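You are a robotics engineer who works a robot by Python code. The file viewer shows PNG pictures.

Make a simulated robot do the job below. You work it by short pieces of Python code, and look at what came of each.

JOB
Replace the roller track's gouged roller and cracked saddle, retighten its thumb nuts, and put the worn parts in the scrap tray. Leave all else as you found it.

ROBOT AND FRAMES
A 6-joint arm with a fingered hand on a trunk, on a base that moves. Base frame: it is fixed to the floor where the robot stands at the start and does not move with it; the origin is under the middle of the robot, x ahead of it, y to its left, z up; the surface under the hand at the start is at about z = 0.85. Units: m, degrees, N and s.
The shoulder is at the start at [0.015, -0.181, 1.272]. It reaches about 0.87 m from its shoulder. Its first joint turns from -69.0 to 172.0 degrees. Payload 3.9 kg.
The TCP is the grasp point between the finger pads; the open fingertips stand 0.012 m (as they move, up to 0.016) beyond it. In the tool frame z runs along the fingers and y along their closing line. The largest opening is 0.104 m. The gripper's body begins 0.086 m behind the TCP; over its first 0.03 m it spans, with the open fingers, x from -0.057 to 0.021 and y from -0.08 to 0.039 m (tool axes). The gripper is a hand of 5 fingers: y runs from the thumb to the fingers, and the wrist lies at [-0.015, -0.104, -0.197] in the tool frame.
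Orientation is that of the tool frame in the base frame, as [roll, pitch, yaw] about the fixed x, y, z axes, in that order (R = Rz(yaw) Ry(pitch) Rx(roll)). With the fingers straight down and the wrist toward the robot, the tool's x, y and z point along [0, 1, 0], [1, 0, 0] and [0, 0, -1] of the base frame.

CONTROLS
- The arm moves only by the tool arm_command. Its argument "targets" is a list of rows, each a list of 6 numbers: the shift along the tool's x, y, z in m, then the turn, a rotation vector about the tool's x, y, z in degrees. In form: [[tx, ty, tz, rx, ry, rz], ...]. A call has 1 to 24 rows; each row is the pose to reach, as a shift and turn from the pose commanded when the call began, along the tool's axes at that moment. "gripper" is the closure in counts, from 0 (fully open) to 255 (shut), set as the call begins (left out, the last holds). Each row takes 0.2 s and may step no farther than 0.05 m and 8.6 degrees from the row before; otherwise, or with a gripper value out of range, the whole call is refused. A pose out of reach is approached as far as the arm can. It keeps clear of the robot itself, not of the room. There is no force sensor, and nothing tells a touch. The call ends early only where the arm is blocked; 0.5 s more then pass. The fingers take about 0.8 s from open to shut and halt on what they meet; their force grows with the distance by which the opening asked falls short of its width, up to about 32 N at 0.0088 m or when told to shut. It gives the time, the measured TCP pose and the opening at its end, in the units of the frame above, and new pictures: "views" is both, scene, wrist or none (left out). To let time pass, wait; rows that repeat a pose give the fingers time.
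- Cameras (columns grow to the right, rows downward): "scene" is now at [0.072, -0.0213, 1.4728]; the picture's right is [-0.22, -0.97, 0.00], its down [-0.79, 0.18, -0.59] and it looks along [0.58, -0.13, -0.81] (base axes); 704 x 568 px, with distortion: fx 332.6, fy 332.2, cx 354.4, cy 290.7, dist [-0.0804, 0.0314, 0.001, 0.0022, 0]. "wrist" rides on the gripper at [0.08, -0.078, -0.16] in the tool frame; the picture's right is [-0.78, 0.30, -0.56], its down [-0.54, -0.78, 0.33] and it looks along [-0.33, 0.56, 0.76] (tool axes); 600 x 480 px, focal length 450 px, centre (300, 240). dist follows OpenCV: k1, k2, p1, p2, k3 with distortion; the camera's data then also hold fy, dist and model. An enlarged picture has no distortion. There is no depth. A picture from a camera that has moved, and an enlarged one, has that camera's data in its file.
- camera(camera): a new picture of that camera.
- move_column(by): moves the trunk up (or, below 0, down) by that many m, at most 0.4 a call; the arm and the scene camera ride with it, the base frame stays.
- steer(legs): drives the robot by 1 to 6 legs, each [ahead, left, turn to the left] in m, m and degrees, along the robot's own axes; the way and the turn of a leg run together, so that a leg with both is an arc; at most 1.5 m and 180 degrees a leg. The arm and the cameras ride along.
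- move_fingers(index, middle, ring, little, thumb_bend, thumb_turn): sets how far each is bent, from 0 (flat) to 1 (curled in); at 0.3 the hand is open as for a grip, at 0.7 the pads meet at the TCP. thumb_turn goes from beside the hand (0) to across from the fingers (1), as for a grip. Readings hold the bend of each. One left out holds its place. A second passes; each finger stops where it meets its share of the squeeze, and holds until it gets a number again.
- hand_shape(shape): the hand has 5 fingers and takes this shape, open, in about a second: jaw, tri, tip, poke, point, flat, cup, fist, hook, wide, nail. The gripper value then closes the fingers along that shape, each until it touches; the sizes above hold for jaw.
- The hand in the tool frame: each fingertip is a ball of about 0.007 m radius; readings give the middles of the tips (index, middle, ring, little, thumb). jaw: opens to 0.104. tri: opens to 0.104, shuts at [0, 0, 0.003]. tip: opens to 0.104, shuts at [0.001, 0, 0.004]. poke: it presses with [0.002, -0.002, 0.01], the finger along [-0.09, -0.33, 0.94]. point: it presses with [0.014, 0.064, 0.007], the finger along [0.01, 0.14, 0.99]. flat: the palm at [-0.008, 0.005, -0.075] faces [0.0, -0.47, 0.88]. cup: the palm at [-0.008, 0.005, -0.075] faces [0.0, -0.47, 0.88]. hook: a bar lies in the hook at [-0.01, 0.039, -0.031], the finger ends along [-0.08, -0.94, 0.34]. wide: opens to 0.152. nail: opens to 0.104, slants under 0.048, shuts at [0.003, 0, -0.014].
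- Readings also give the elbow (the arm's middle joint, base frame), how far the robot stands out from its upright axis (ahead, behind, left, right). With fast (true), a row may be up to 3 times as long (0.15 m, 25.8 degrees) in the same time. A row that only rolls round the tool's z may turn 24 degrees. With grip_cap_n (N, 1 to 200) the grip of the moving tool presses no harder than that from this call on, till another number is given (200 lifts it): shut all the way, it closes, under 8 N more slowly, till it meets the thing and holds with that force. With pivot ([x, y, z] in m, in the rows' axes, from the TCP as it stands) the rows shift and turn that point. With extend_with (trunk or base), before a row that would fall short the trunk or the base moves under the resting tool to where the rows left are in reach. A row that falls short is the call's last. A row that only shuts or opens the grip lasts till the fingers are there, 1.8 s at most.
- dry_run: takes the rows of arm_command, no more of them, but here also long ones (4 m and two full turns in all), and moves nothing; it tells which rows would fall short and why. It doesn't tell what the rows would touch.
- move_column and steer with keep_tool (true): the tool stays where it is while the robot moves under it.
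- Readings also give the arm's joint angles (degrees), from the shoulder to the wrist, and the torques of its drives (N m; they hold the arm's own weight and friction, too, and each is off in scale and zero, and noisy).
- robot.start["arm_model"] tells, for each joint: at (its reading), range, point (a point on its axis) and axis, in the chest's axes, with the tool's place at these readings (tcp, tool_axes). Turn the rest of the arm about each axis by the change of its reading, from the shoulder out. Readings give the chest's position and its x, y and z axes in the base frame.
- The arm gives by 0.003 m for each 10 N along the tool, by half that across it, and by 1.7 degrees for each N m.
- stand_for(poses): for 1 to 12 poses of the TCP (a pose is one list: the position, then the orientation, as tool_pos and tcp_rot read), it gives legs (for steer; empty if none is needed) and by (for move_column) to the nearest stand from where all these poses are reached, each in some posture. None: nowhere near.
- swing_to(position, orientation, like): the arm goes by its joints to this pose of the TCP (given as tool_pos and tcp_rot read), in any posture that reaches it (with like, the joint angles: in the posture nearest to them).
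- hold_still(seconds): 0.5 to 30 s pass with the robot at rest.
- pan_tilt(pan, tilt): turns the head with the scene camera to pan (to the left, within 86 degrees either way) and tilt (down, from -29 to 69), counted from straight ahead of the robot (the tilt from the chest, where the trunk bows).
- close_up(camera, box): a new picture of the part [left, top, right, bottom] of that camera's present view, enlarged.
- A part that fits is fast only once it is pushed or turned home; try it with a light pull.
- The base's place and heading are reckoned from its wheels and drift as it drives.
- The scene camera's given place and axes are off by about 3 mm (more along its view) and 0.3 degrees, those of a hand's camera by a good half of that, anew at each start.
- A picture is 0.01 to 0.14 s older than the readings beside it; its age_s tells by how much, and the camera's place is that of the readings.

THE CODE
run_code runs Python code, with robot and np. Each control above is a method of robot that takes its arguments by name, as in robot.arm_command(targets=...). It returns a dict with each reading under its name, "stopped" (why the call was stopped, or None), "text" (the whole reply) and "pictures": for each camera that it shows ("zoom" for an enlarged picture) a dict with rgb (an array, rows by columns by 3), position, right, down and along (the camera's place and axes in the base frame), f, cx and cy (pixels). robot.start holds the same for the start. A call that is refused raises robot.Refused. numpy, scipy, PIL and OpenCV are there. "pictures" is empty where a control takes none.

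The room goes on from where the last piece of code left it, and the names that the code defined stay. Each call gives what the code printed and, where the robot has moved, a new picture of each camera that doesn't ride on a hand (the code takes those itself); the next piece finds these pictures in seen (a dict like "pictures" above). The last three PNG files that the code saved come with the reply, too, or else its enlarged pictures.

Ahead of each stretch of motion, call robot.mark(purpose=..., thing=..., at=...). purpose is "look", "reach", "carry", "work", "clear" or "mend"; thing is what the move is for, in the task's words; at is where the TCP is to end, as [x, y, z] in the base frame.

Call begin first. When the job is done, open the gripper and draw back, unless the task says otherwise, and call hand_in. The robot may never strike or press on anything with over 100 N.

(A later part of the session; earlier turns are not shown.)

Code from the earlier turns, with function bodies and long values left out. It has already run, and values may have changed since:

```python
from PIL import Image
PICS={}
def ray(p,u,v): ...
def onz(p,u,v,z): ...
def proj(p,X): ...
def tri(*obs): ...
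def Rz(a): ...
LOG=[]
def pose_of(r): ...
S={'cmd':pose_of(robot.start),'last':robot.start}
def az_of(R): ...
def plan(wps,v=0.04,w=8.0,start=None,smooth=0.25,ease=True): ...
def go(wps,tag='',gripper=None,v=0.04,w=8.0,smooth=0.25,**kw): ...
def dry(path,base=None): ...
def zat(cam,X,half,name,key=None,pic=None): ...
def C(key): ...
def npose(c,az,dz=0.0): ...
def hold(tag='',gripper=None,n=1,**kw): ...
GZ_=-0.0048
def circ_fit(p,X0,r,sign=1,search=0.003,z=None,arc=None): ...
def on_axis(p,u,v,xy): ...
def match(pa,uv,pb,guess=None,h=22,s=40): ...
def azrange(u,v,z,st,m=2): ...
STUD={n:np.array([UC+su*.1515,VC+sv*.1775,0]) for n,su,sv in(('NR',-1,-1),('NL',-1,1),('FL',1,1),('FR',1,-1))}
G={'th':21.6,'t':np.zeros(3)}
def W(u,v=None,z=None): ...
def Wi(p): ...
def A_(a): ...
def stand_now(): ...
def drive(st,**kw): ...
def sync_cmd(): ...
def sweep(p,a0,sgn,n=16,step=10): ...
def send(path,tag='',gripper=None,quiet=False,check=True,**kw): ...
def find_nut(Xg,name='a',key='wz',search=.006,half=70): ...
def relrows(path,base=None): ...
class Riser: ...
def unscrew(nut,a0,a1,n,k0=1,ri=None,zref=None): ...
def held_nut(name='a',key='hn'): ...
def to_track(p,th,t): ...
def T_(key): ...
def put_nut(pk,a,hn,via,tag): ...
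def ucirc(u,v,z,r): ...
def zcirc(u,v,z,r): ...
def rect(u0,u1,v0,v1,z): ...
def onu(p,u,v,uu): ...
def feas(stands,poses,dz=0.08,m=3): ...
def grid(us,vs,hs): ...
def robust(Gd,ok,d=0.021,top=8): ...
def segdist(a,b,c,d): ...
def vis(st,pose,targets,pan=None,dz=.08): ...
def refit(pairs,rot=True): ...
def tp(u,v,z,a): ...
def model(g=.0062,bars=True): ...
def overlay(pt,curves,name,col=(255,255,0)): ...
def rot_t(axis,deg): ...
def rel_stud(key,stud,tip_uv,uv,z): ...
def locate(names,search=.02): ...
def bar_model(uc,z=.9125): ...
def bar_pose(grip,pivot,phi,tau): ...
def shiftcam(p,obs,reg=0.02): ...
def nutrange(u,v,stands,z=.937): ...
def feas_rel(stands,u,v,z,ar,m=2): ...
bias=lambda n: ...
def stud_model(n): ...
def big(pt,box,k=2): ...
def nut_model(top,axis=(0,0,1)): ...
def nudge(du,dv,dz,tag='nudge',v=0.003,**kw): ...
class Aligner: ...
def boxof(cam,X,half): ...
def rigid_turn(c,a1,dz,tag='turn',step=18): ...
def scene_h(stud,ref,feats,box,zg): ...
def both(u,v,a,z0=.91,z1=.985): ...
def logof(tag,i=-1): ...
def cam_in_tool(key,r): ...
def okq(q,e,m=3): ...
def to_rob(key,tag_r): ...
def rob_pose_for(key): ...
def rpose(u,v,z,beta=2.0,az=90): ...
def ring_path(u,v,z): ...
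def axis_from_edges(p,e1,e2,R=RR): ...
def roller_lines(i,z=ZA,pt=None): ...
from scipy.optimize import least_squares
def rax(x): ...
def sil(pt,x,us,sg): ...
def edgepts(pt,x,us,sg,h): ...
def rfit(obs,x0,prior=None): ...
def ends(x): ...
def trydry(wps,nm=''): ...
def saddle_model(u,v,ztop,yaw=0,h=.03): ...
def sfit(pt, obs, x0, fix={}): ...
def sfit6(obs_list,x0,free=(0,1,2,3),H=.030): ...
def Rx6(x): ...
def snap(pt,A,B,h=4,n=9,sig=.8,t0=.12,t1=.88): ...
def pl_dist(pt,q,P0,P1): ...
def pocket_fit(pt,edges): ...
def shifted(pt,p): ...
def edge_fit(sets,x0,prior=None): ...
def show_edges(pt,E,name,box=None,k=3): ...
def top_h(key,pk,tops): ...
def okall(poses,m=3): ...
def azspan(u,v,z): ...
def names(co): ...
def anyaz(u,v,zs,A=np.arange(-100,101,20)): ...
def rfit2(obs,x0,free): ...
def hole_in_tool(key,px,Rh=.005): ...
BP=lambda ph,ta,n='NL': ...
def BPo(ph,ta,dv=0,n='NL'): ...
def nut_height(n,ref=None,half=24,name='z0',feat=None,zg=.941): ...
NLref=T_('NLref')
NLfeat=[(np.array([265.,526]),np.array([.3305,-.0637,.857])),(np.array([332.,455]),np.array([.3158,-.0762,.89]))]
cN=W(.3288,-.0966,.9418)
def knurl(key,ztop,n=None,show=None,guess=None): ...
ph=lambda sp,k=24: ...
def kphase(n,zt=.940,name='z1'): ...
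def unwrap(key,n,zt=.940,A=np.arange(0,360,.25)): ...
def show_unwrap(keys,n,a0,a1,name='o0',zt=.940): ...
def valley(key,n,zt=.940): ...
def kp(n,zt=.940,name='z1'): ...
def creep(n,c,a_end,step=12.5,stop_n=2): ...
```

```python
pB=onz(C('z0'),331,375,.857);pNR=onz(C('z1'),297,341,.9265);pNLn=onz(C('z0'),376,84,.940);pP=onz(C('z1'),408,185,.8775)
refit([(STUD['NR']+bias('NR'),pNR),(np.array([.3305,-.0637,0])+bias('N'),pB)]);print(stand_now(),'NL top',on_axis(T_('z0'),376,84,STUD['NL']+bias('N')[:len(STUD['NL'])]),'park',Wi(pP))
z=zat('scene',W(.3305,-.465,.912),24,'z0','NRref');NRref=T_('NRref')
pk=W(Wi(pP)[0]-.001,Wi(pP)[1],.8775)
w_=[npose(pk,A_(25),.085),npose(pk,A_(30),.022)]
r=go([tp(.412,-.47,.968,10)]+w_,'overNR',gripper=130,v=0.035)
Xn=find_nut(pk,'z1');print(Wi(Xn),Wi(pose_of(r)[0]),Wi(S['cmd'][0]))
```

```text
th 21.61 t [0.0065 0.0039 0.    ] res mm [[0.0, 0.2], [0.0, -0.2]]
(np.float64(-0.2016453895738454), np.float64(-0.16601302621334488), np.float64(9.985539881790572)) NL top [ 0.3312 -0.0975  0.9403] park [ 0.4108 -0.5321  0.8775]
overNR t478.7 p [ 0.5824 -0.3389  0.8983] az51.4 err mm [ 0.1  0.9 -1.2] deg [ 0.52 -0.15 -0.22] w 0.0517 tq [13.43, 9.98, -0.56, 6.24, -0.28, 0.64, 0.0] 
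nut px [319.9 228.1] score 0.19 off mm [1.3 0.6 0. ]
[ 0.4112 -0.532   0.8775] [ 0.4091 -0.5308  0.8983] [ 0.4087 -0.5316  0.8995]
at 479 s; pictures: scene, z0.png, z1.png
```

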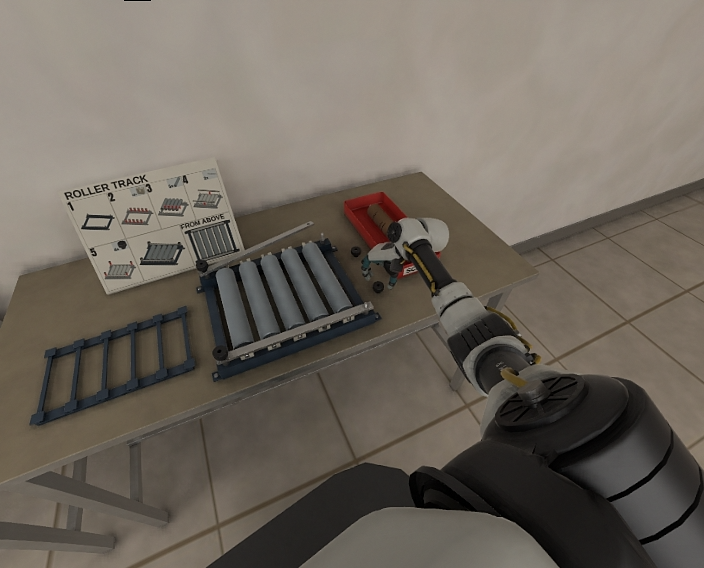

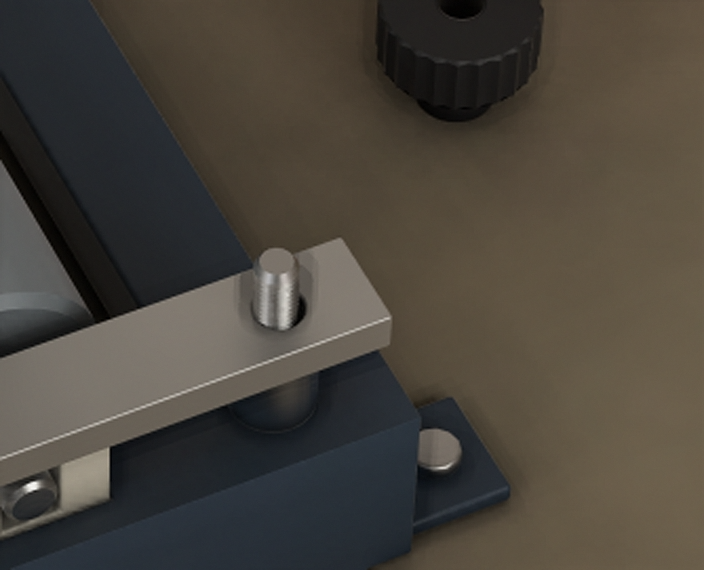

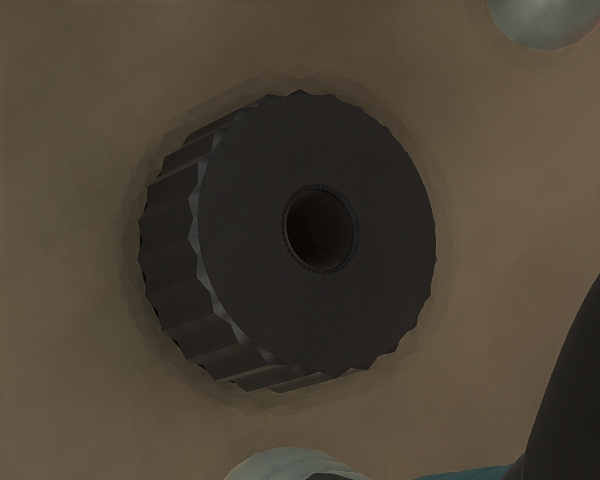

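```python
pk2=pk+Rz(G['th'])@[.001,-.0007,.0006]
r=go([npose(pk2,A_(30),GZ_)],'down',v=0.012)
r=hold('grip',gripper=255,grip_cap_n=14)
if r['grip_width']>.031:r=hold('grip2')
print(r['fingertips'],Wi(pose_of(r)[0]))
zH,cH,scH=held_nut('z1');p,R=pose_of(r);print('nut in tool',R.T@(onz(zH,*cH,.8775)-p),scH)
cR=W(.3305,-.4525,.9265)
robot.mark(purpose='carry',thing='near right thumb nut',at=list(cR+[0,0,.0127]))
w_=[npose(pk2,A_(30),.04),npose(pk2+Rz(G['th'])@[-.01,.01,0],A_(40),.088),npose(cR,A_(100),.039),npose(cR,A_(100),.0305)]
print(dry(plan(w_,.025,8))[:300]);print(sweep(npose(cR,A_(100),.013)[0],A_(100),-1,n=24))
```

```text
down t480.2 p [ 0.5841 -0.3395  0.8722] az51.4 err mm [ 0.6  0.5 -1.1] deg [ 0.27 -0.47 -0.21] w 0.0517 tq [14.57, 9.6, -0.18, 5.99, -0.29, 0.54, 0.02] 
grip t481.9 p [ 0.5842 -0.3397  0.8722] az51.4 err mm [ 0.7  0.3 -1.1] deg [ 0.27 -0.47 -0.21] w 0.0242 tq [13.69, 8.79, -0.42, 6.52, -0.31, 0.59, 0.06] 
[[0.0093, 0.0177, 0.0039], [-0.0092, 0.0183, 0.0041], [-0.0244, -0.0074, -0.0596], [-0.0366, -0.0083, -0.0657], [0.0, -0.0218, 0.0035]] [ 0.4105 -0.5323  0.8722]
nut in tool [ 0.0006 -0.0015 -0.0053] 0.16878026048929454
every row is in reach
fingertips at the last pose, as now bent (base frame): [[0.464, -0.286, 0.952], [0.479, -0.275, 0.952], [0.504, -0.29, 1.016], [0.515, -0.284, 1.022], [0.491, -0.314, 0.953]]
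(np.float64(-98.38553988179058), 'joint 5 at its end (1 ')
at 482 s; pictures: scene, z1.png
```

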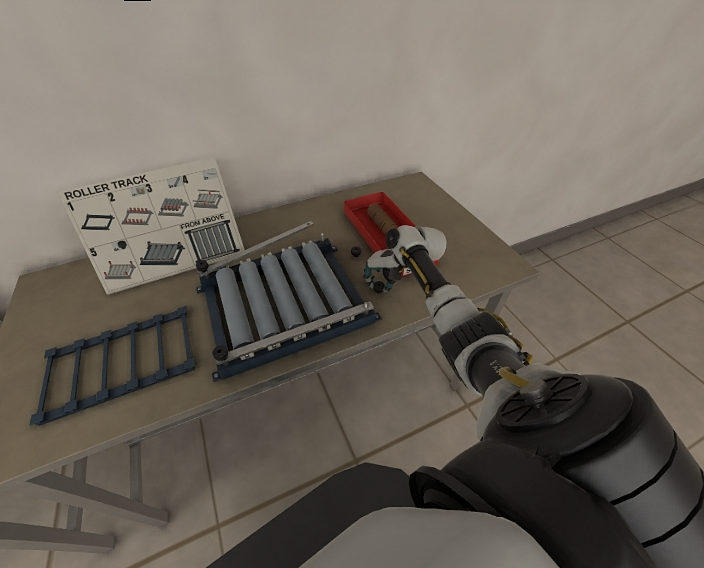

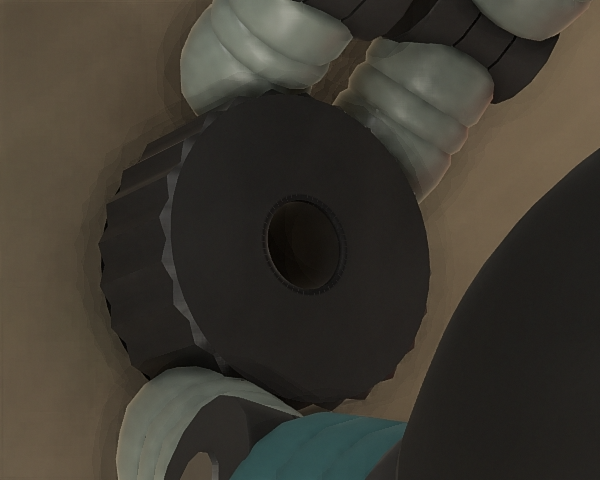

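```python
r=go(w_,'overstud',v=0.025,w=8,smooth=.2)
print(Wi(pose_of(r)[0]),r['fingertips'])
z=zat('scene',W(.3305,-.46,.925),24,'z0','al_s');z=zat('wrist',W(.3305,-.458,.93),100,'z1','al_w')
```

```text
overstud t485.0 p [ 0.48   -0.2981  0.9545] az121.5 err mm [ 0.  -2.  -2.5] deg [ 0.67 -0.52 -0.11] w 0.0231 tq [15.29, 7.39, -0.35, 5.44, 0.1, 0.11, 0.12] 
[ 0.3289 -0.4552  0.9545] [[0.0093, 0.0177, 0.0039], [-0.0085, 0.0177, 0.0044], [-0.025, -0.0047, -0.0648], [-0.0373, -0.0049, -0.071], [-0.0007, -0.0212, 0.0034]]
at 485 s; pictures: scene, z0.png, z1.png
```

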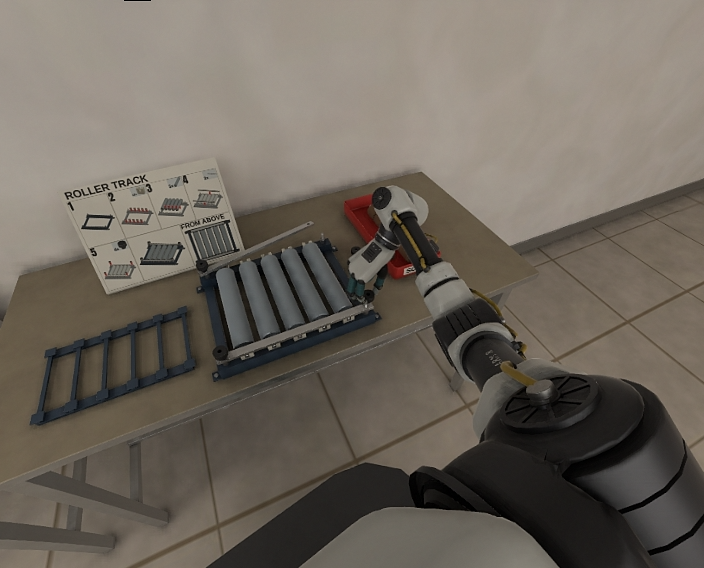

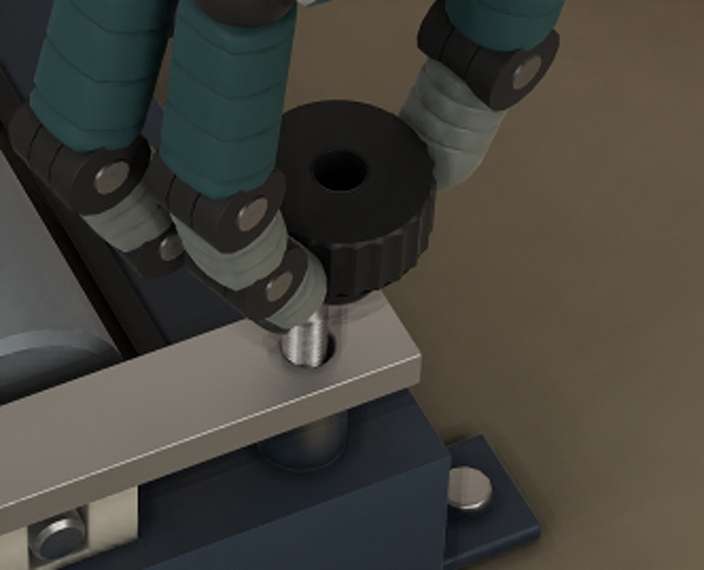

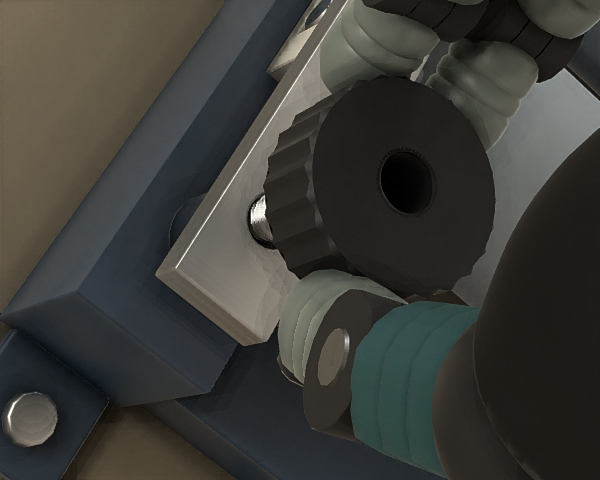

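```python
def stud_feats(ref,n,top_px,fs):
    q=shiftcam(ref,[(np.r_[STUD[n][:2],.9265],*top_px)]);return [onz(q,*px,z_) for px,z_ in fs]
FE_NR=stud_feats(NRref,'NR',(276,258),[((391,318),.9125),((420,415),.89),((437,449),.857)]);print(np.round(FE_NR,4))
class Al2:
    def __init__(s,n,FE,ks,kw,spx,wpx,sat,wat):
        s.n=n;s.FE=FE;s.ref=[T_(ks),T_(kw)];s.px=[spx,wpx];s.at=[sat,wat]
    def solve(s,pics,pxs,guess,show):
        cams=[shiftcam(p,[(X,*m) for X,m in zip(s.FE,pp) if m is not None],.01) for p,pp in zip(pics,pxs)]
        cs=[circ_fit(p,guess,.0043,search=.005) for p in cams];top,e=tri(*[(p,*c[0]) for p,c in zip(cams,cs)])
        rel=top-np.r_[STUD[s.n][:2],.9265];print('nut top rel stud mm',(rel*1e3).round(1),e,[round(c[1],2) for c in cs],[c[0].round(0) for c in cs])
        if show:
            for p,nm in zip(cams,('o0','o1')):overlay(p,nut_model(top)+stud_model(s.n)[:1]+[[X] for X in s.FE],nm)
        return rel
    def first(s,guess):return s.solve(s.ref,s.px,guess,True)
    def meas(s,guess,show=True):
        pics=[];pxs=[]
        for i,cam in enumerate(('scene','wrist')):
            zat(cam,*s.at[i],'x','al2'+cam);p=T_('al2'+cam);pics.append(p);pp=[]
            for X,uv in zip(s.FE,s.px[i]):
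                if uv is None:pp.append(None);continue
                gss=np.array(proj(p,X))+np.array(uv)-np.array(proj(s.ref[i],X))
                try:m,q=match(s.ref[i],np.array(uv,float),p,guess=gss,h=14,s=25)
                except Exception:q=0
                pp.append(m if q>.8 else None)
            print(cam,'features',sum(m is not None for m in pp));pxs.append(pp)
        return s.solve(pics,pxs,guess,show)
AL=Al2('NR',FE_NR,'al_s','al_w',[(420,354),(451,453),(468,486)],[(171,272),(75,292),(32,418)],(W(.3305,-.46,.925),24),(W(.3305,-.458,.93),100))
rel=AL.first(np.array([.3305,-.454,.96]))
```

```text
[[ 0.3206 -0.47    0.9125]
 [ 0.3149 -0.4739  0.89  ]
 [ 0.3289 -0.4863  0.857 ]]
nut top rel stud mm [-2.2 -4.1 32.3] [0.0001, 0.0001] [np.float64(0.4), np.float64(0.41)] [array([339., 170.]), array([407., 181.])]
at 485 s; pictures: o0.png, o1.png
```

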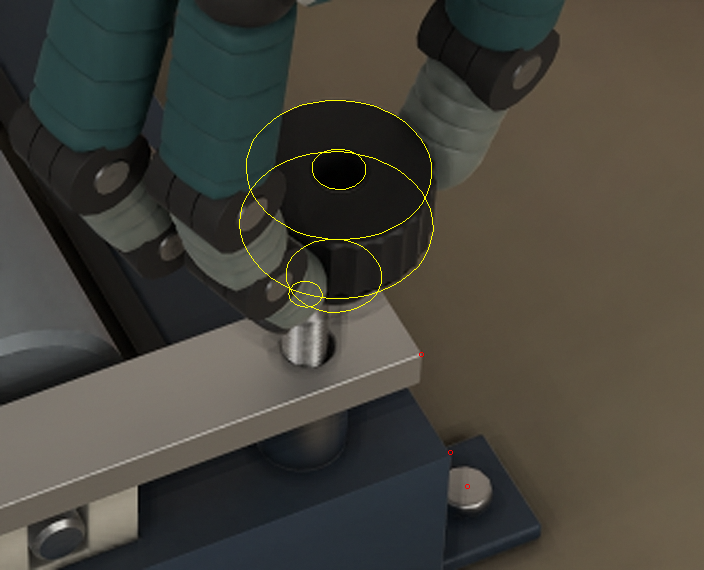

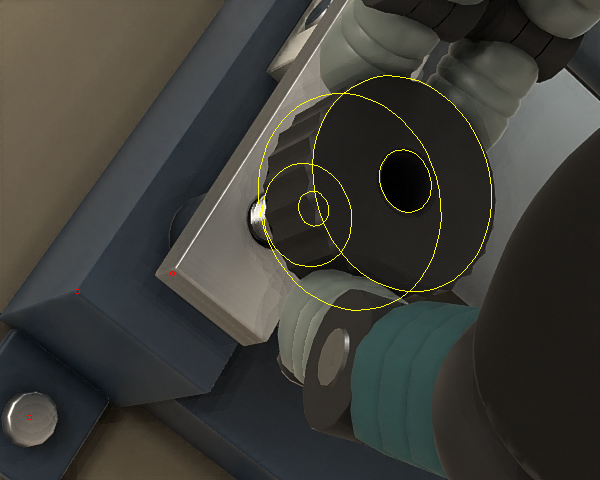

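```python
r=nudge(.0022,.0041,-.002)
rel=AL.meas(np.array([.3305,-.4525,.957]))
```

```text
nudge t486.0 p [ 0.4827 -0.2928  0.9552] az121.4 err mm [ 2.2 -1.3  0.2] deg [ 0.67 -0.53 -0.21] w 0.023 tq [15.28, 7.18, -0.27, 5.68, 0.01, 0.06, 0.04] 
scene features 3
wrist features 3
nut top rel stud mm [ 0.4  0.3 31.5] [0.0002, 0.0002] [np.float64(0.39), np.float64(0.44)] [array([308., 170.]), array([434., 173.])]
at 486 s; pictures: scene, x.png, o0.png, o1.png
```

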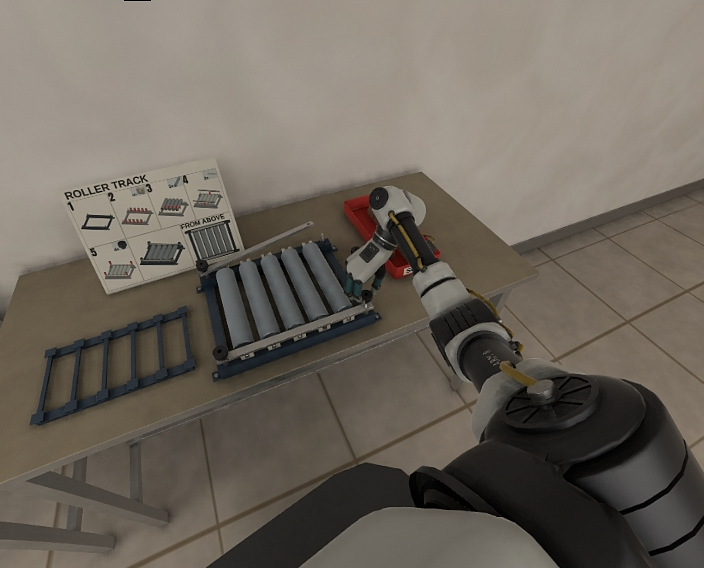

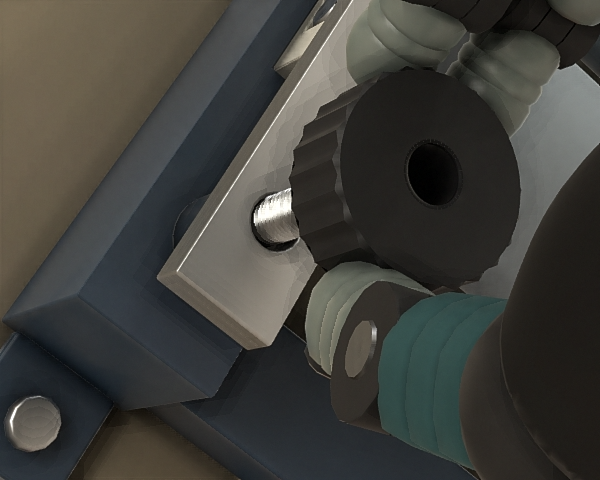

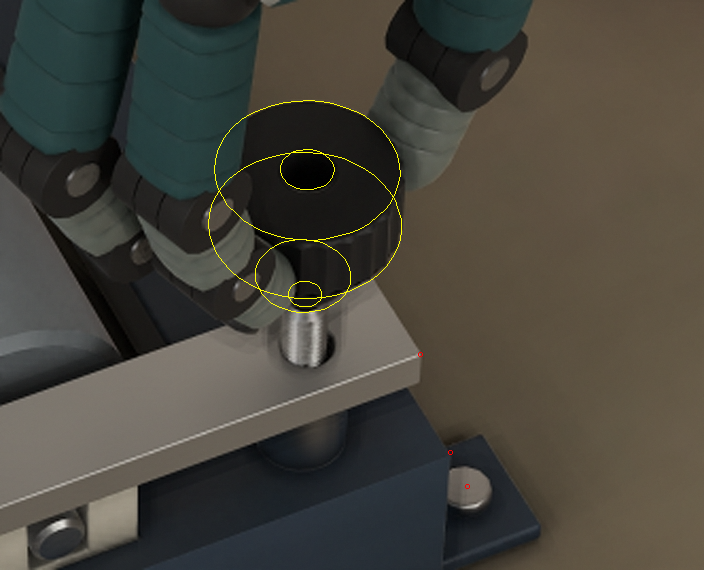

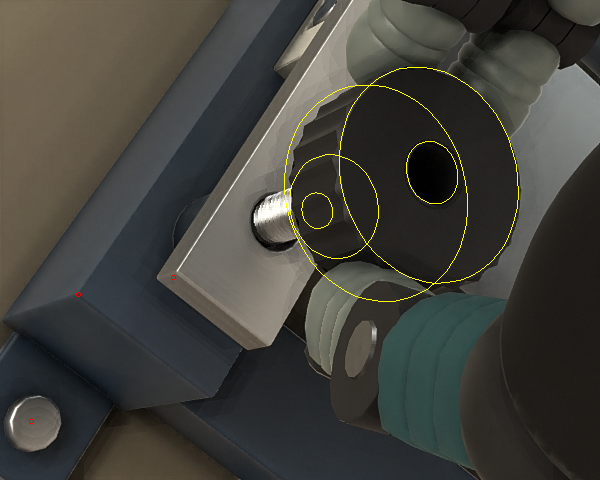

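```python
r=nudge(-.0003,-.0002,-.009,'down',v=.004)
rel=AL.meas(np.array([.3305,-.4525,.949]),False)
if rel[2]<.0245 and np.hypot(*rel[:2])<.0015:
    r=nudge(-rel[0]*.5,-rel[1]*.5,-(rel[2]-.0173)-.0013,'down',v=.003)
    rel=AL.meas(np.array([.3305,-.4525,.944]))
```

```text
down t487.0 p [ 0.4807 -0.292   0.9482] az121.4 err mm [ 0.4 -0.2  2.2] deg [ 0.69 -0.75 -0.21] w 0.0234 tq [12.03, 5.79, -0.46, 3.87, -0.3, 0.18, -0.04] 
scene features 3
wrist features 3
nut top rel stud mm [ 0.9 -0.2 26.5] [0.0001, 0.0001] [np.float64(0.4), np.float64(0.42)] [array([308., 187.]), array([413., 184.])]
at 487 s; pictures: scene, x.png
```

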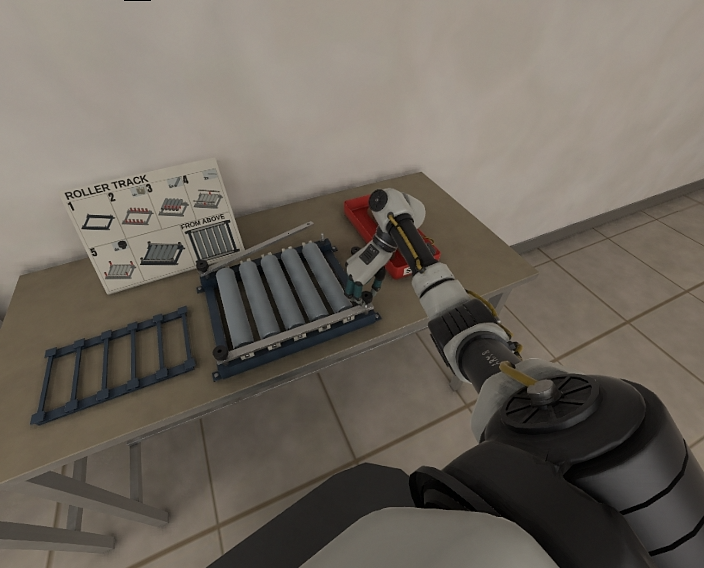

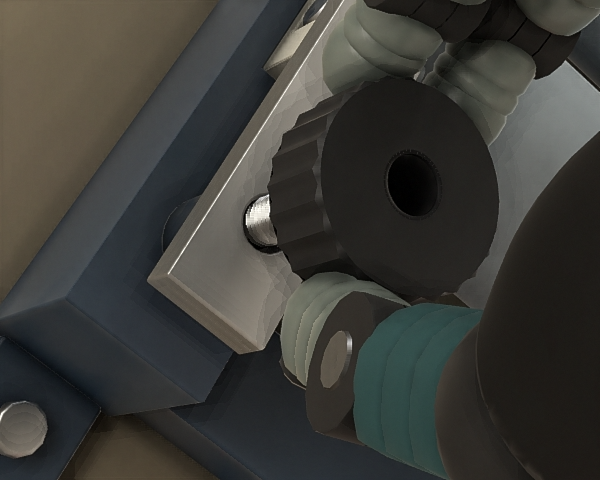

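```python
top=np.r_[STUD['NR'][:2],.9265]+rel
z=zat('wrist',W(*top)-[0,0,.008],55,'z1','tw');z=zat('scene',W(*top)-[0,0,.014],12,'z0','ts')
for k,nm in(('tw','o1'),('ts','o0')):
    p=T_(k);c,sc=circ_fit(p,top,.0043,search=.005);X=onz(p,*c,top[2]);d=p['position']-X;a0=np.arctan2(d[1],d[0])
    md=[zcirc(*X,.0145),zcirc(X[0],X[1],X[2]-.013,.016),zcirc(X[0],X[1],X[2]-.0275,.0075)]+[np.array([X+[.016*np.cos(a_),.016*np.sin(a_),-h_] for h_ in(.001,.013)]) for a_ in a0+np.radians([-45,-22,0,22,45])]
    q=dict(p);q['rgb']=(np.clip(p['rgb']/140.,0,1)**.7*255).astype(np.uint8);overlay(q,md,nm)
```

```text
at 487 s; pictures: z0.png, o1.png, o0.png
```

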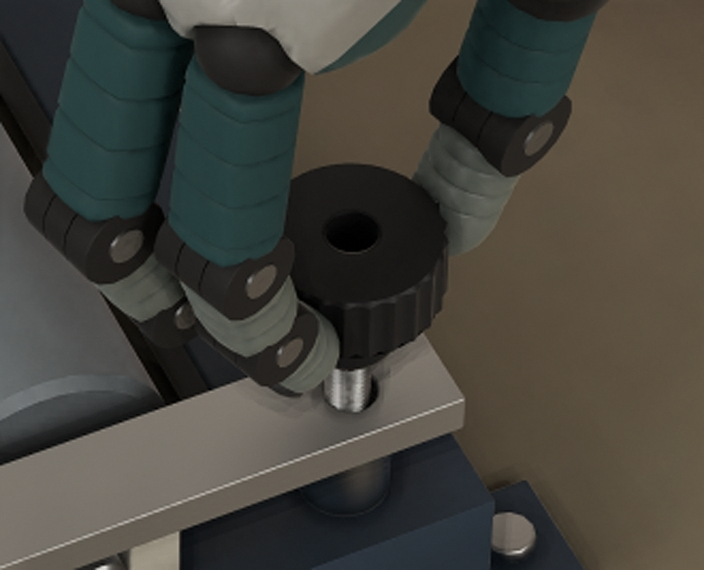

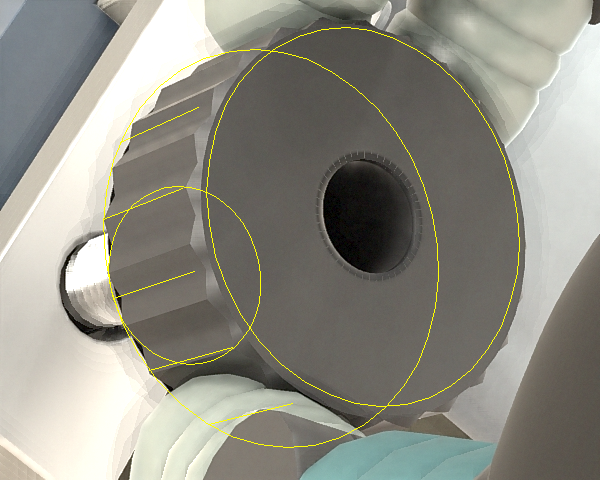

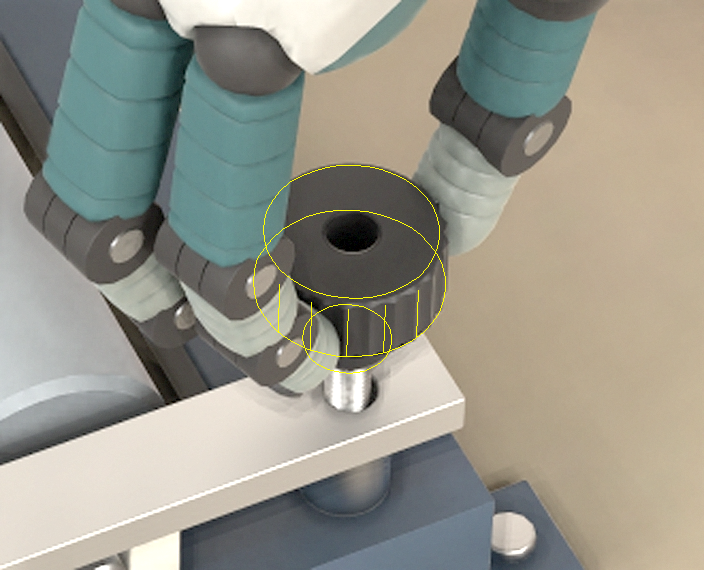

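```python
r=nudge(-.0011,.0002,.0018,'slide',v=.002)
rel=AL.meas(np.array([.3305,-.4525,.951]),False);z=zat('scene',W(*top)-[0,0,.014],12,'z0','ts')
```

```text
slide t488.0 p [ 0.4809 -0.2915  0.9493] az121.4 err mm [1.7 0.5 1.5] deg [ 0.69 -0.75 -0.21] w 0.0235 tq [11.75, 6.58, -0.51, 4.57, 0.03, -0.15, 0.09] 
scene features 3
wrist features 3
nut top rel stud mm [-0.4  0.1 26.6] [0.0001, 0.0001] [np.float64(0.4), np.float64(0.44)] [array([310., 192.]), array([417., 172.])]
at 488 s; pictures: scene, x.png, z0.png
```

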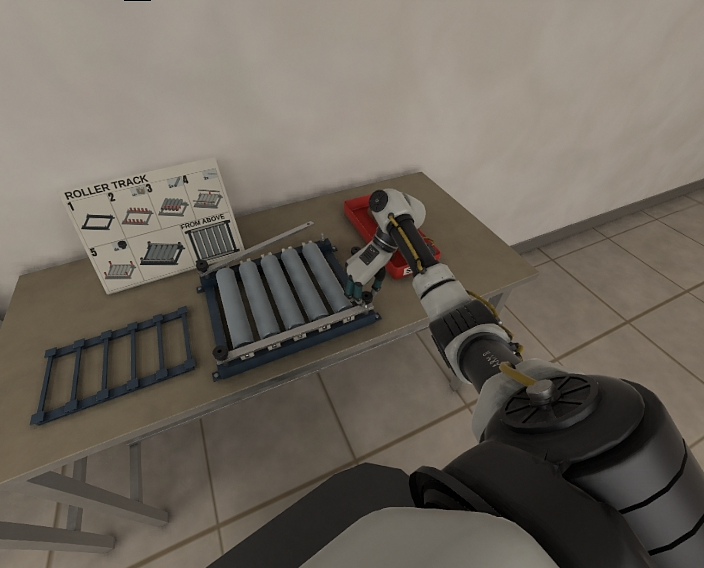

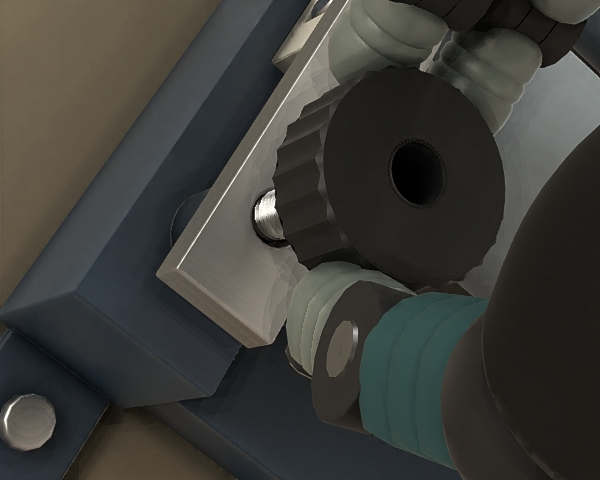

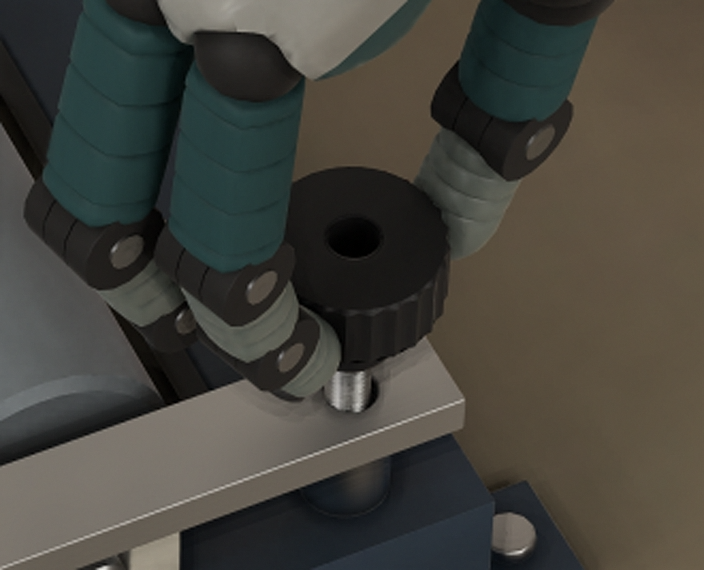

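```python
robot.mark(purpose='mend',thing='near right thumb nut',at=list(cR+[0,0,.024]))
r=nudge(0,0,.0035,'free',v=.003)
rel=AL.meas(np.array([.3305,-.4525,.955]),False);top=np.r_[STUD['NR'][:2],.9265]+rel
z=zat('scene',W(*top)-[0,0,.014],12,'x','ts');z=zat('wrist',W(*top)-[0,0,.012],55,'x','tw')
def enh(key,box,name,k=4,top_=70):
    A=PICS[key]['rgb'][box[1]:box[3],box[0]:box[2]].astype(float);A=(np.clip(A/top_,0,1)**.7*255).astype(np.uint8);Image.fromarray(A).resize((A.shape[1]*k,A.shape[0]*k),Image.BICUBIC).save(name+'.png')
enh('ts',(250,150,470,430),'o0');enh('tw',(40,0,560,470),'o1',2,110)
```

```text
free t488.9 p [ 0.4791 -0.2933  0.9507] az121.4 err mm [-0.1 -1.3 -0.6] deg [ 0.54 -0.49 -0.21] w 0.0234 tq [14.88, 8.09, -0.23, 5.98, 0.14, -0.01, 0.06] 
scene features 3
wrist features 3
nut top rel stud mm [-1.7  0.  27.8] [0.0001, 0.0001] [np.float64(0.41), np.float64(0.42)] [array([314., 193.]), array([404., 169.])]
at 489 s; pictures: scene, x.png, o0.png, o1.png
```

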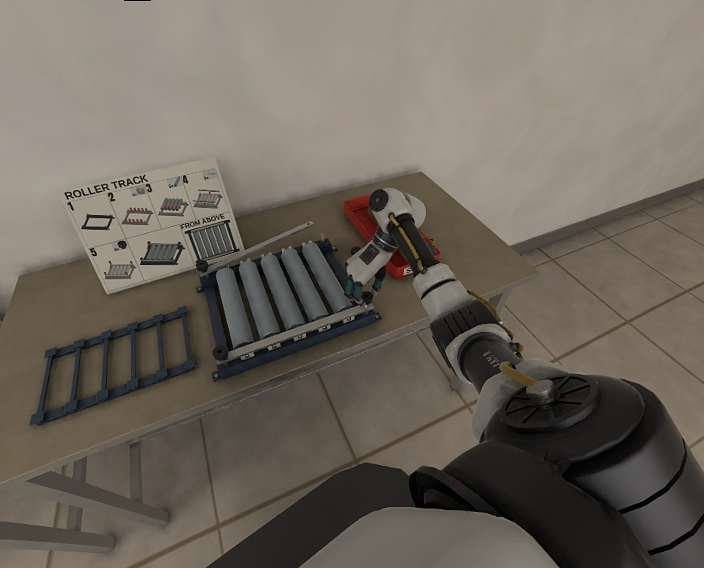

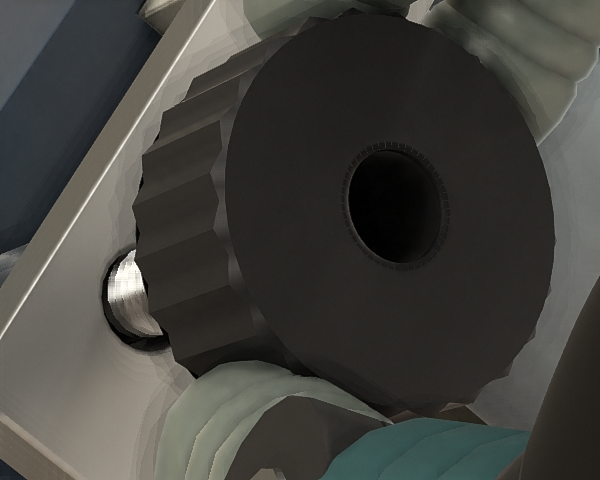

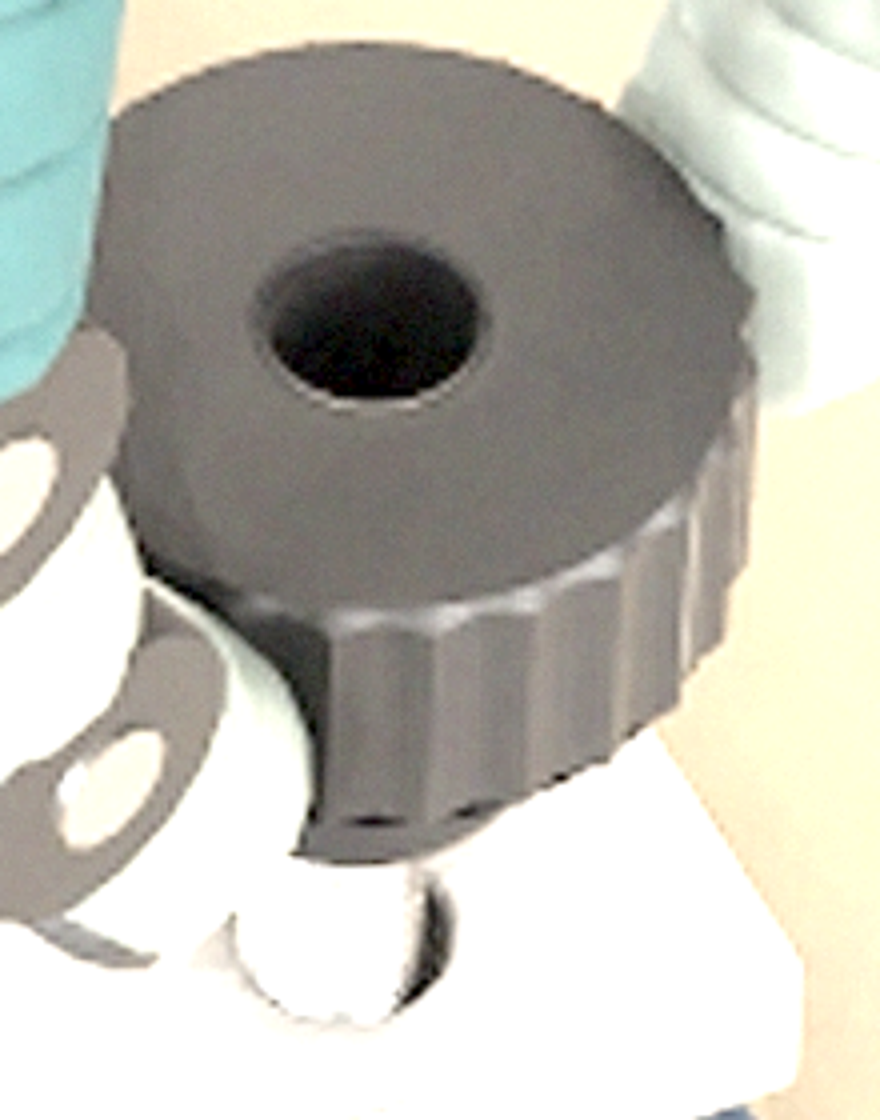

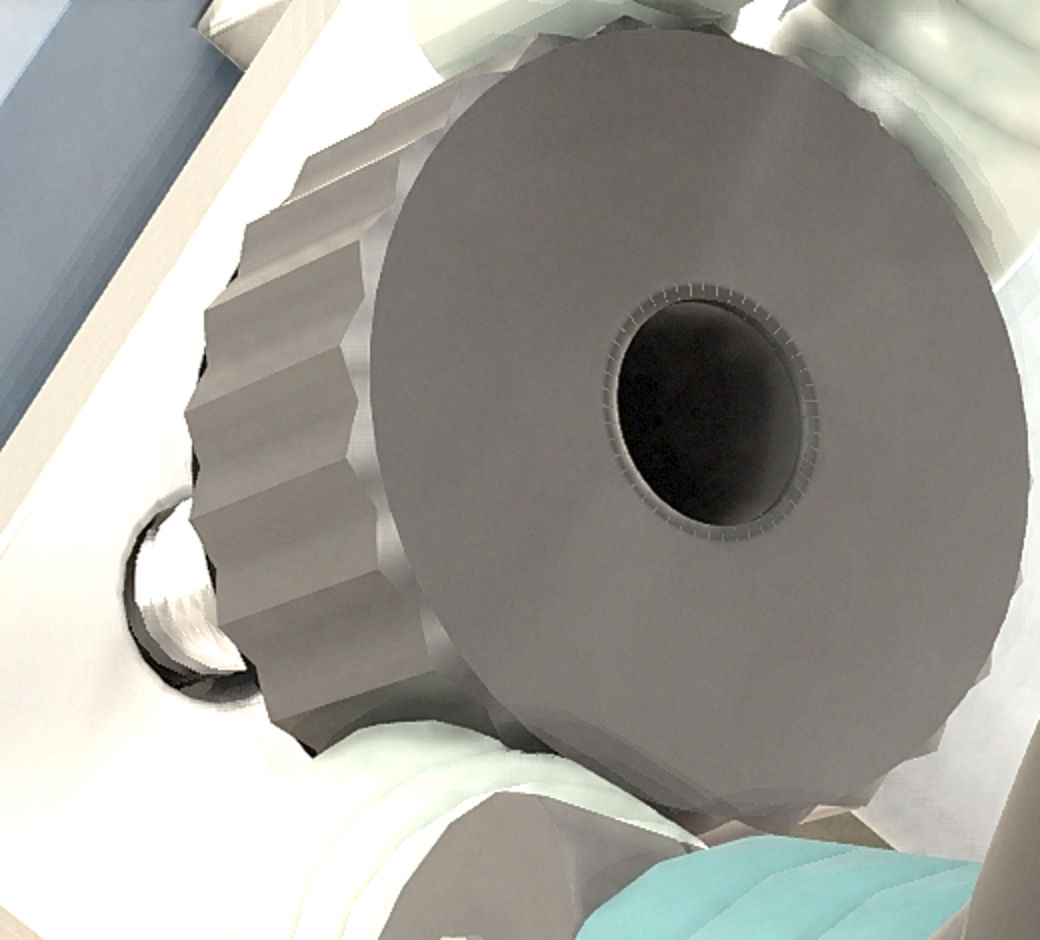

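```python
def axis_from(sets):
    N=[]
    for p,L in sets:
        for a_,b_ in L:
            n_=np.cross(ray(p,*a_)[1],ray(p,*b_)[1]);N.append(n_/np.linalg.norm(n_))
    v_=np.linalg.svd(np.array(N))[2][-1];v_*=np.sign(v_[2]);return v_,np.degrees(np.array(N)@v_).round(1)
fw=lambda q:((q[0]+.5)/2-.5+40,(q[1]+.5)/2-.5);fs=lambda q:((q[0]+.5)/4-.5+250,(q[1]+.5)/4-.5+150)
Lw=[(fw(a_),fw(b_)) for a_,b_ in[((358,238),(204,311)),((340,343),(184,412)),((345,457),(189,518)),((378,569),(216,625)),((428,672),(271,721))]]
Ls=[(fs(a_),fs(b_)) for a_,b_ in[((331,632),(324,826)),((434,633),(428,826)),((535,613),(530,797)),((621,570),(615,762)),((689,517),(683,700))]]
ax_,e=axis_from([(T_('tw'),Lw),(T_('ts'),Ls)]);print(ax_,e,'foot rel mm',((rel-ax_*.027)*1e3).round(1))
# second estimate: ridge ends on a cylinder of known radius, wrist only
def cyl(p,L,top):
    def res(y):
        a=np.array([y[0],y[1],1]);a/=np.linalg.norm(a);e1=np.cross([0,1,0],a);e1/=np.linalg.norm(e1);e2=np.cross(a,e1);o=[]
        T=top+[y[5],y[6],0]
        for i,(qa,qb) in enumerate(L):
            t=np.radians(y[2]+15*i);rr=y[7]*(np.cos(t)*e1+np.sin(t)*e2)
            o+=list(proj(p,T+rr-a*y[3])-qa)+list(proj(p,T+rr-a*y[4])-qb)
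        o+=list(proj(p,T)-np.array(fw((712,413))));o+=[(y[3]-.001)*3e3,(y[4]-.013)*1e4]
        return np.array(o)
    s=min([least_squares(res,[0,0,a0,.001,.013,0,0,.016],x_scale=[.01,.01,1,1e-3,1e-3,1e-3,1e-3,1e-3]) for a0 in(150,190,230)],key=lambda s:s.cost);return s.x,np.abs(s.fun).max()
print(cyl(T_('tw'),Lw,top))
```

```text
[-0.0063  0.0166  0.9998] [-0.4 -0.3  0.1  0.3  0.3  0.6  0.2 -0.2 -0.2 -0.3] foot rel mm [-1.5 -0.4  0.8]
(array([ -0.0128,   0.0068, 193.1493,   0.0009,   0.013 ,  -0.0005,  -0.0002,   0.0159]), np.float64(1.3850416917155712))
at 489 s; pictures: none, as the robot has not moved
```

```python
FO=np.array([.00027,-.0003,0])
r=nudge(.00145,.00035,0,'centre',v=.002)
rel=AL.meas(np.array([.3305,-.4525,.954]),False);print('foot',((rel+FO)*1e3).round(2))
```

```text
centre t489.6 p [ 0.4804 -0.2901  0.9499] az121.4 err mm [-0.   1.1 -1.4] deg [ 0.4  -0.46 -0.21] w 0.0234 tq [15.08, 7.19, -0.11, 5.85, 0.06, -0.06, 0.11] 
scene features 3
wrist features 3
nut top rel stud mm [ 0.1  0.7 26.9] [0.0001, 0.0001] [np.float64(0.4), np.float64(0.42)] [array([306., 191.]), array([425., 174.])]
foot [ 0.34  0.41 26.85]
at 490 s; pictures: scene, x.png
```

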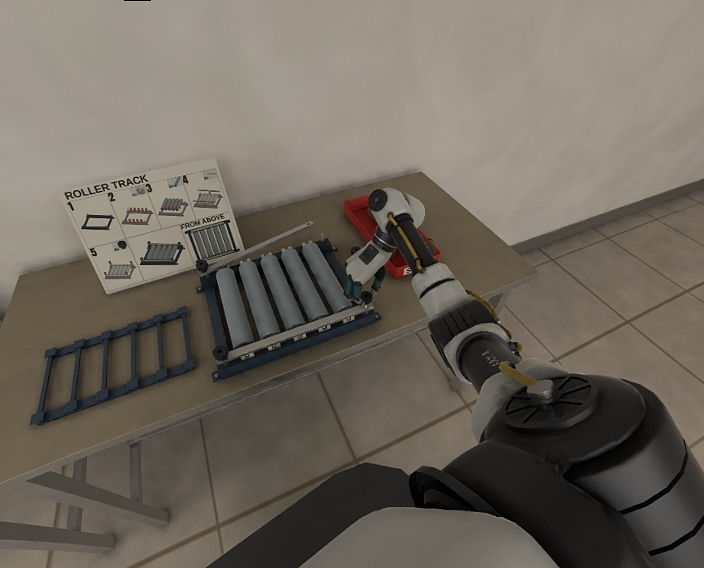

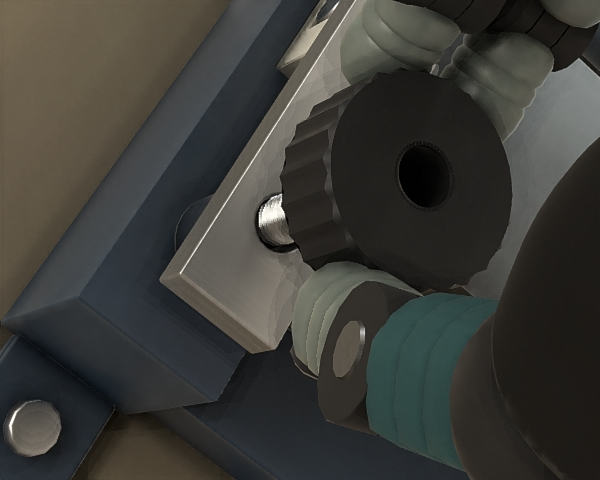

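```python
robot.mark(purpose='carry',thing='near right thumb nut',at=list(cR+[0,0,.0127]))
r=nudge(-.0003,-.00035,-.003,'down',v=.0012)
rel=AL.meas(np.array([.3305,-.4525,.951]),False);print('foot',((rel+FO)*1e3).round(2))
```

```text
down t490.6 p [ 0.481  -0.2922  0.9469] az121.4 err mm [ 0.7 -0.6 -1.4] deg [ 0.48 -0.41 -0.21] w 0.0234 tq [15.45, 7.66, -0.39, 5.82, -0.12, 0.22, -0.01] 
scene features 3
wrist features 3
nut top rel stud mm [-0.2  0.3 24.6] [0.0, 0.0] [np.float64(0.4), np.float64(0.41)] [array([308., 200.]), array([410., 178.])]
foot [ 0.1  -0.01 24.57]
at 491 s; pictures: scene, x.png
```

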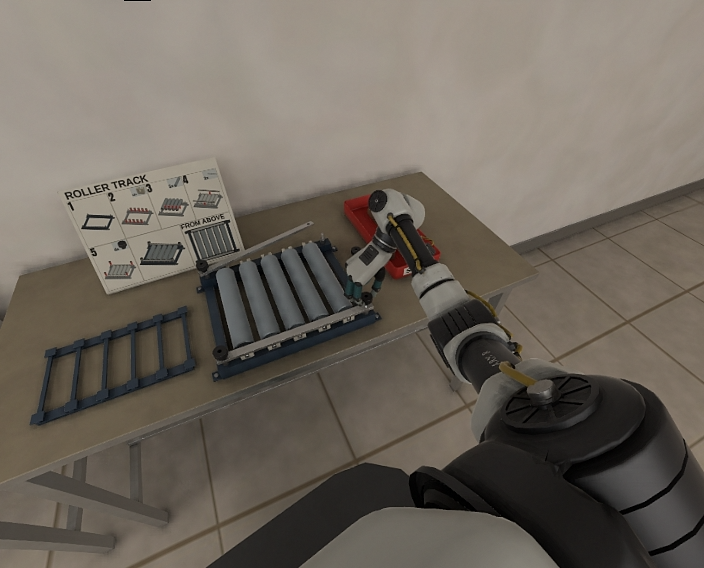

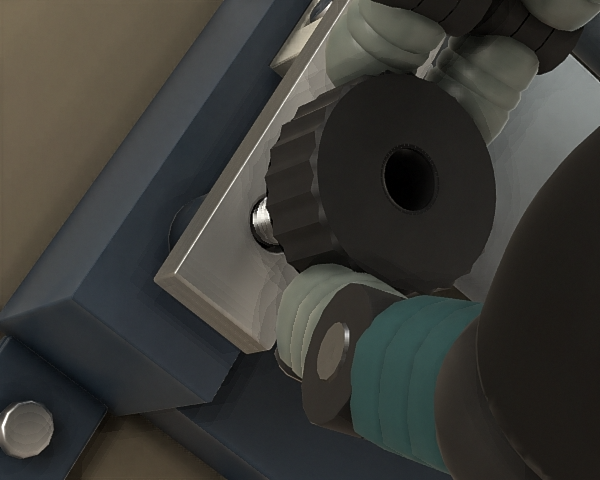

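```python
r=nudge(0,0,-.009,'down',v=.003)
rel=AL.meas(np.array([.3305,-.4525,.944]),False)
p,R=pose_of(r);print('cmd',Wi(S['cmd'][0]),'read',Wi(p))
zH,cH,scH=held_nut('z1');print('nut in tool',R.T@(onz(zH,*cH,p[2]+.0053)-p),scH)
```

```text
down t491.9 p [ 0.4791 -0.2901  0.9398] az121.4 err mm [-1.2  1.5  0.5] deg [ 0.48 -0.41 -0.21] w 0.0234 tq [14.4, 6.67, -0.57, 5.04, -0.19, 0.51, -0.1] 
scene features 3
wrist features 3
nut top rel stud mm [-1.1  0.7 17.6] [0.0001, 0.0001] [np.float64(0.4), np.float64(0.43)] [array([306., 232.]), array([386., 179.])]
cmd [ 0.3316 -0.4493  0.9393] read [ 0.3311 -0.4474  0.9398]
nut in tool [ 0.0017 -0.004  -0.0053] 0.42273572093049133
at 492 s; pictures: scene, x.png, z1.png
```

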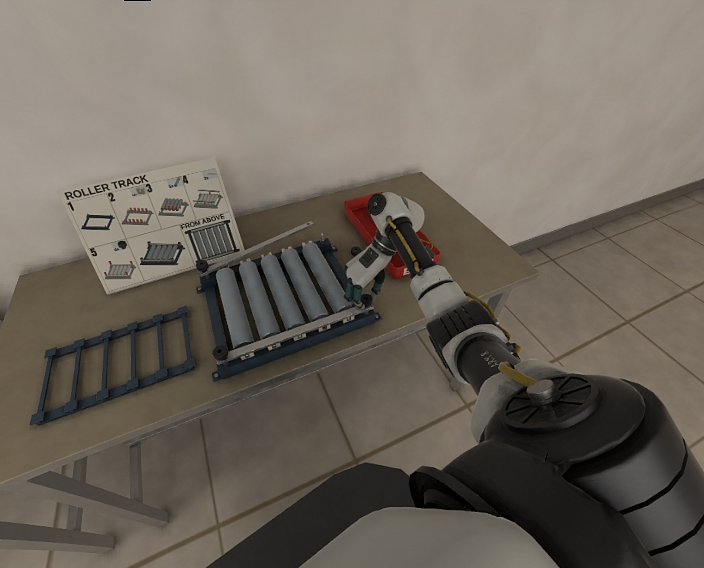

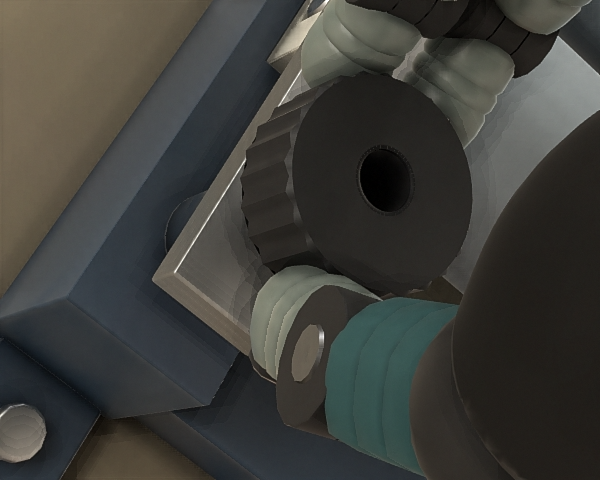

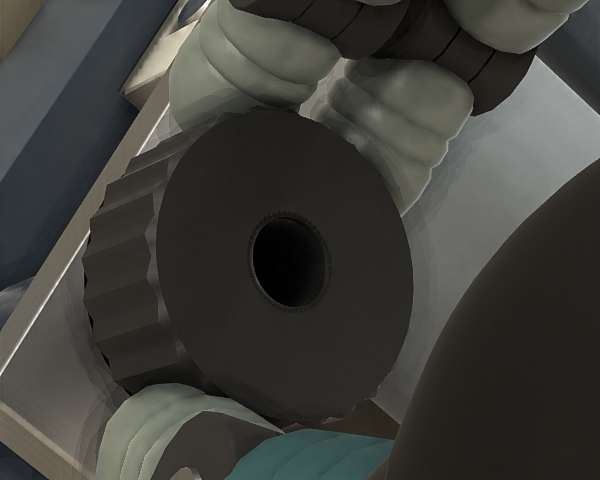

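```python
cR=W(.3305,-.4529,.9440);S['az']=A_(100)
robot.mark(purpose='work',thing='near right thumb nut',at=list(cR+[0,0,GZ_]))
r=rigid_turn(cR,A_(-108),-.0010,'s1');print(r['fingertips'][0],r['fingertips'][1],r['fingertips'][4],Wi(pose_of(r)[0]))
z=zat('wrist',cR,70,'z1');z=zat('scene',W(.3305,-.46,.925),24,'z0')
```

```text
s1 t494.8 p [ 0.4812 -0.2955  0.9399] az-85.9 err mm [2.1 3.4 1.6] deg [ 0.55 -0.66  0.49] w 0.0228 tq [12.33, 4.08, -0.35, 4.66, -1.71, -0.81, 0.03] 
[0.0093, 0.0143, 0.0029] [-0.0087, 0.0157, 0.0028] [-0.0013, -0.0237, 0.0031] [ 0.331  -0.4532  0.9399]
at 495 s; pictures: scene, z1.png, z0.png
```

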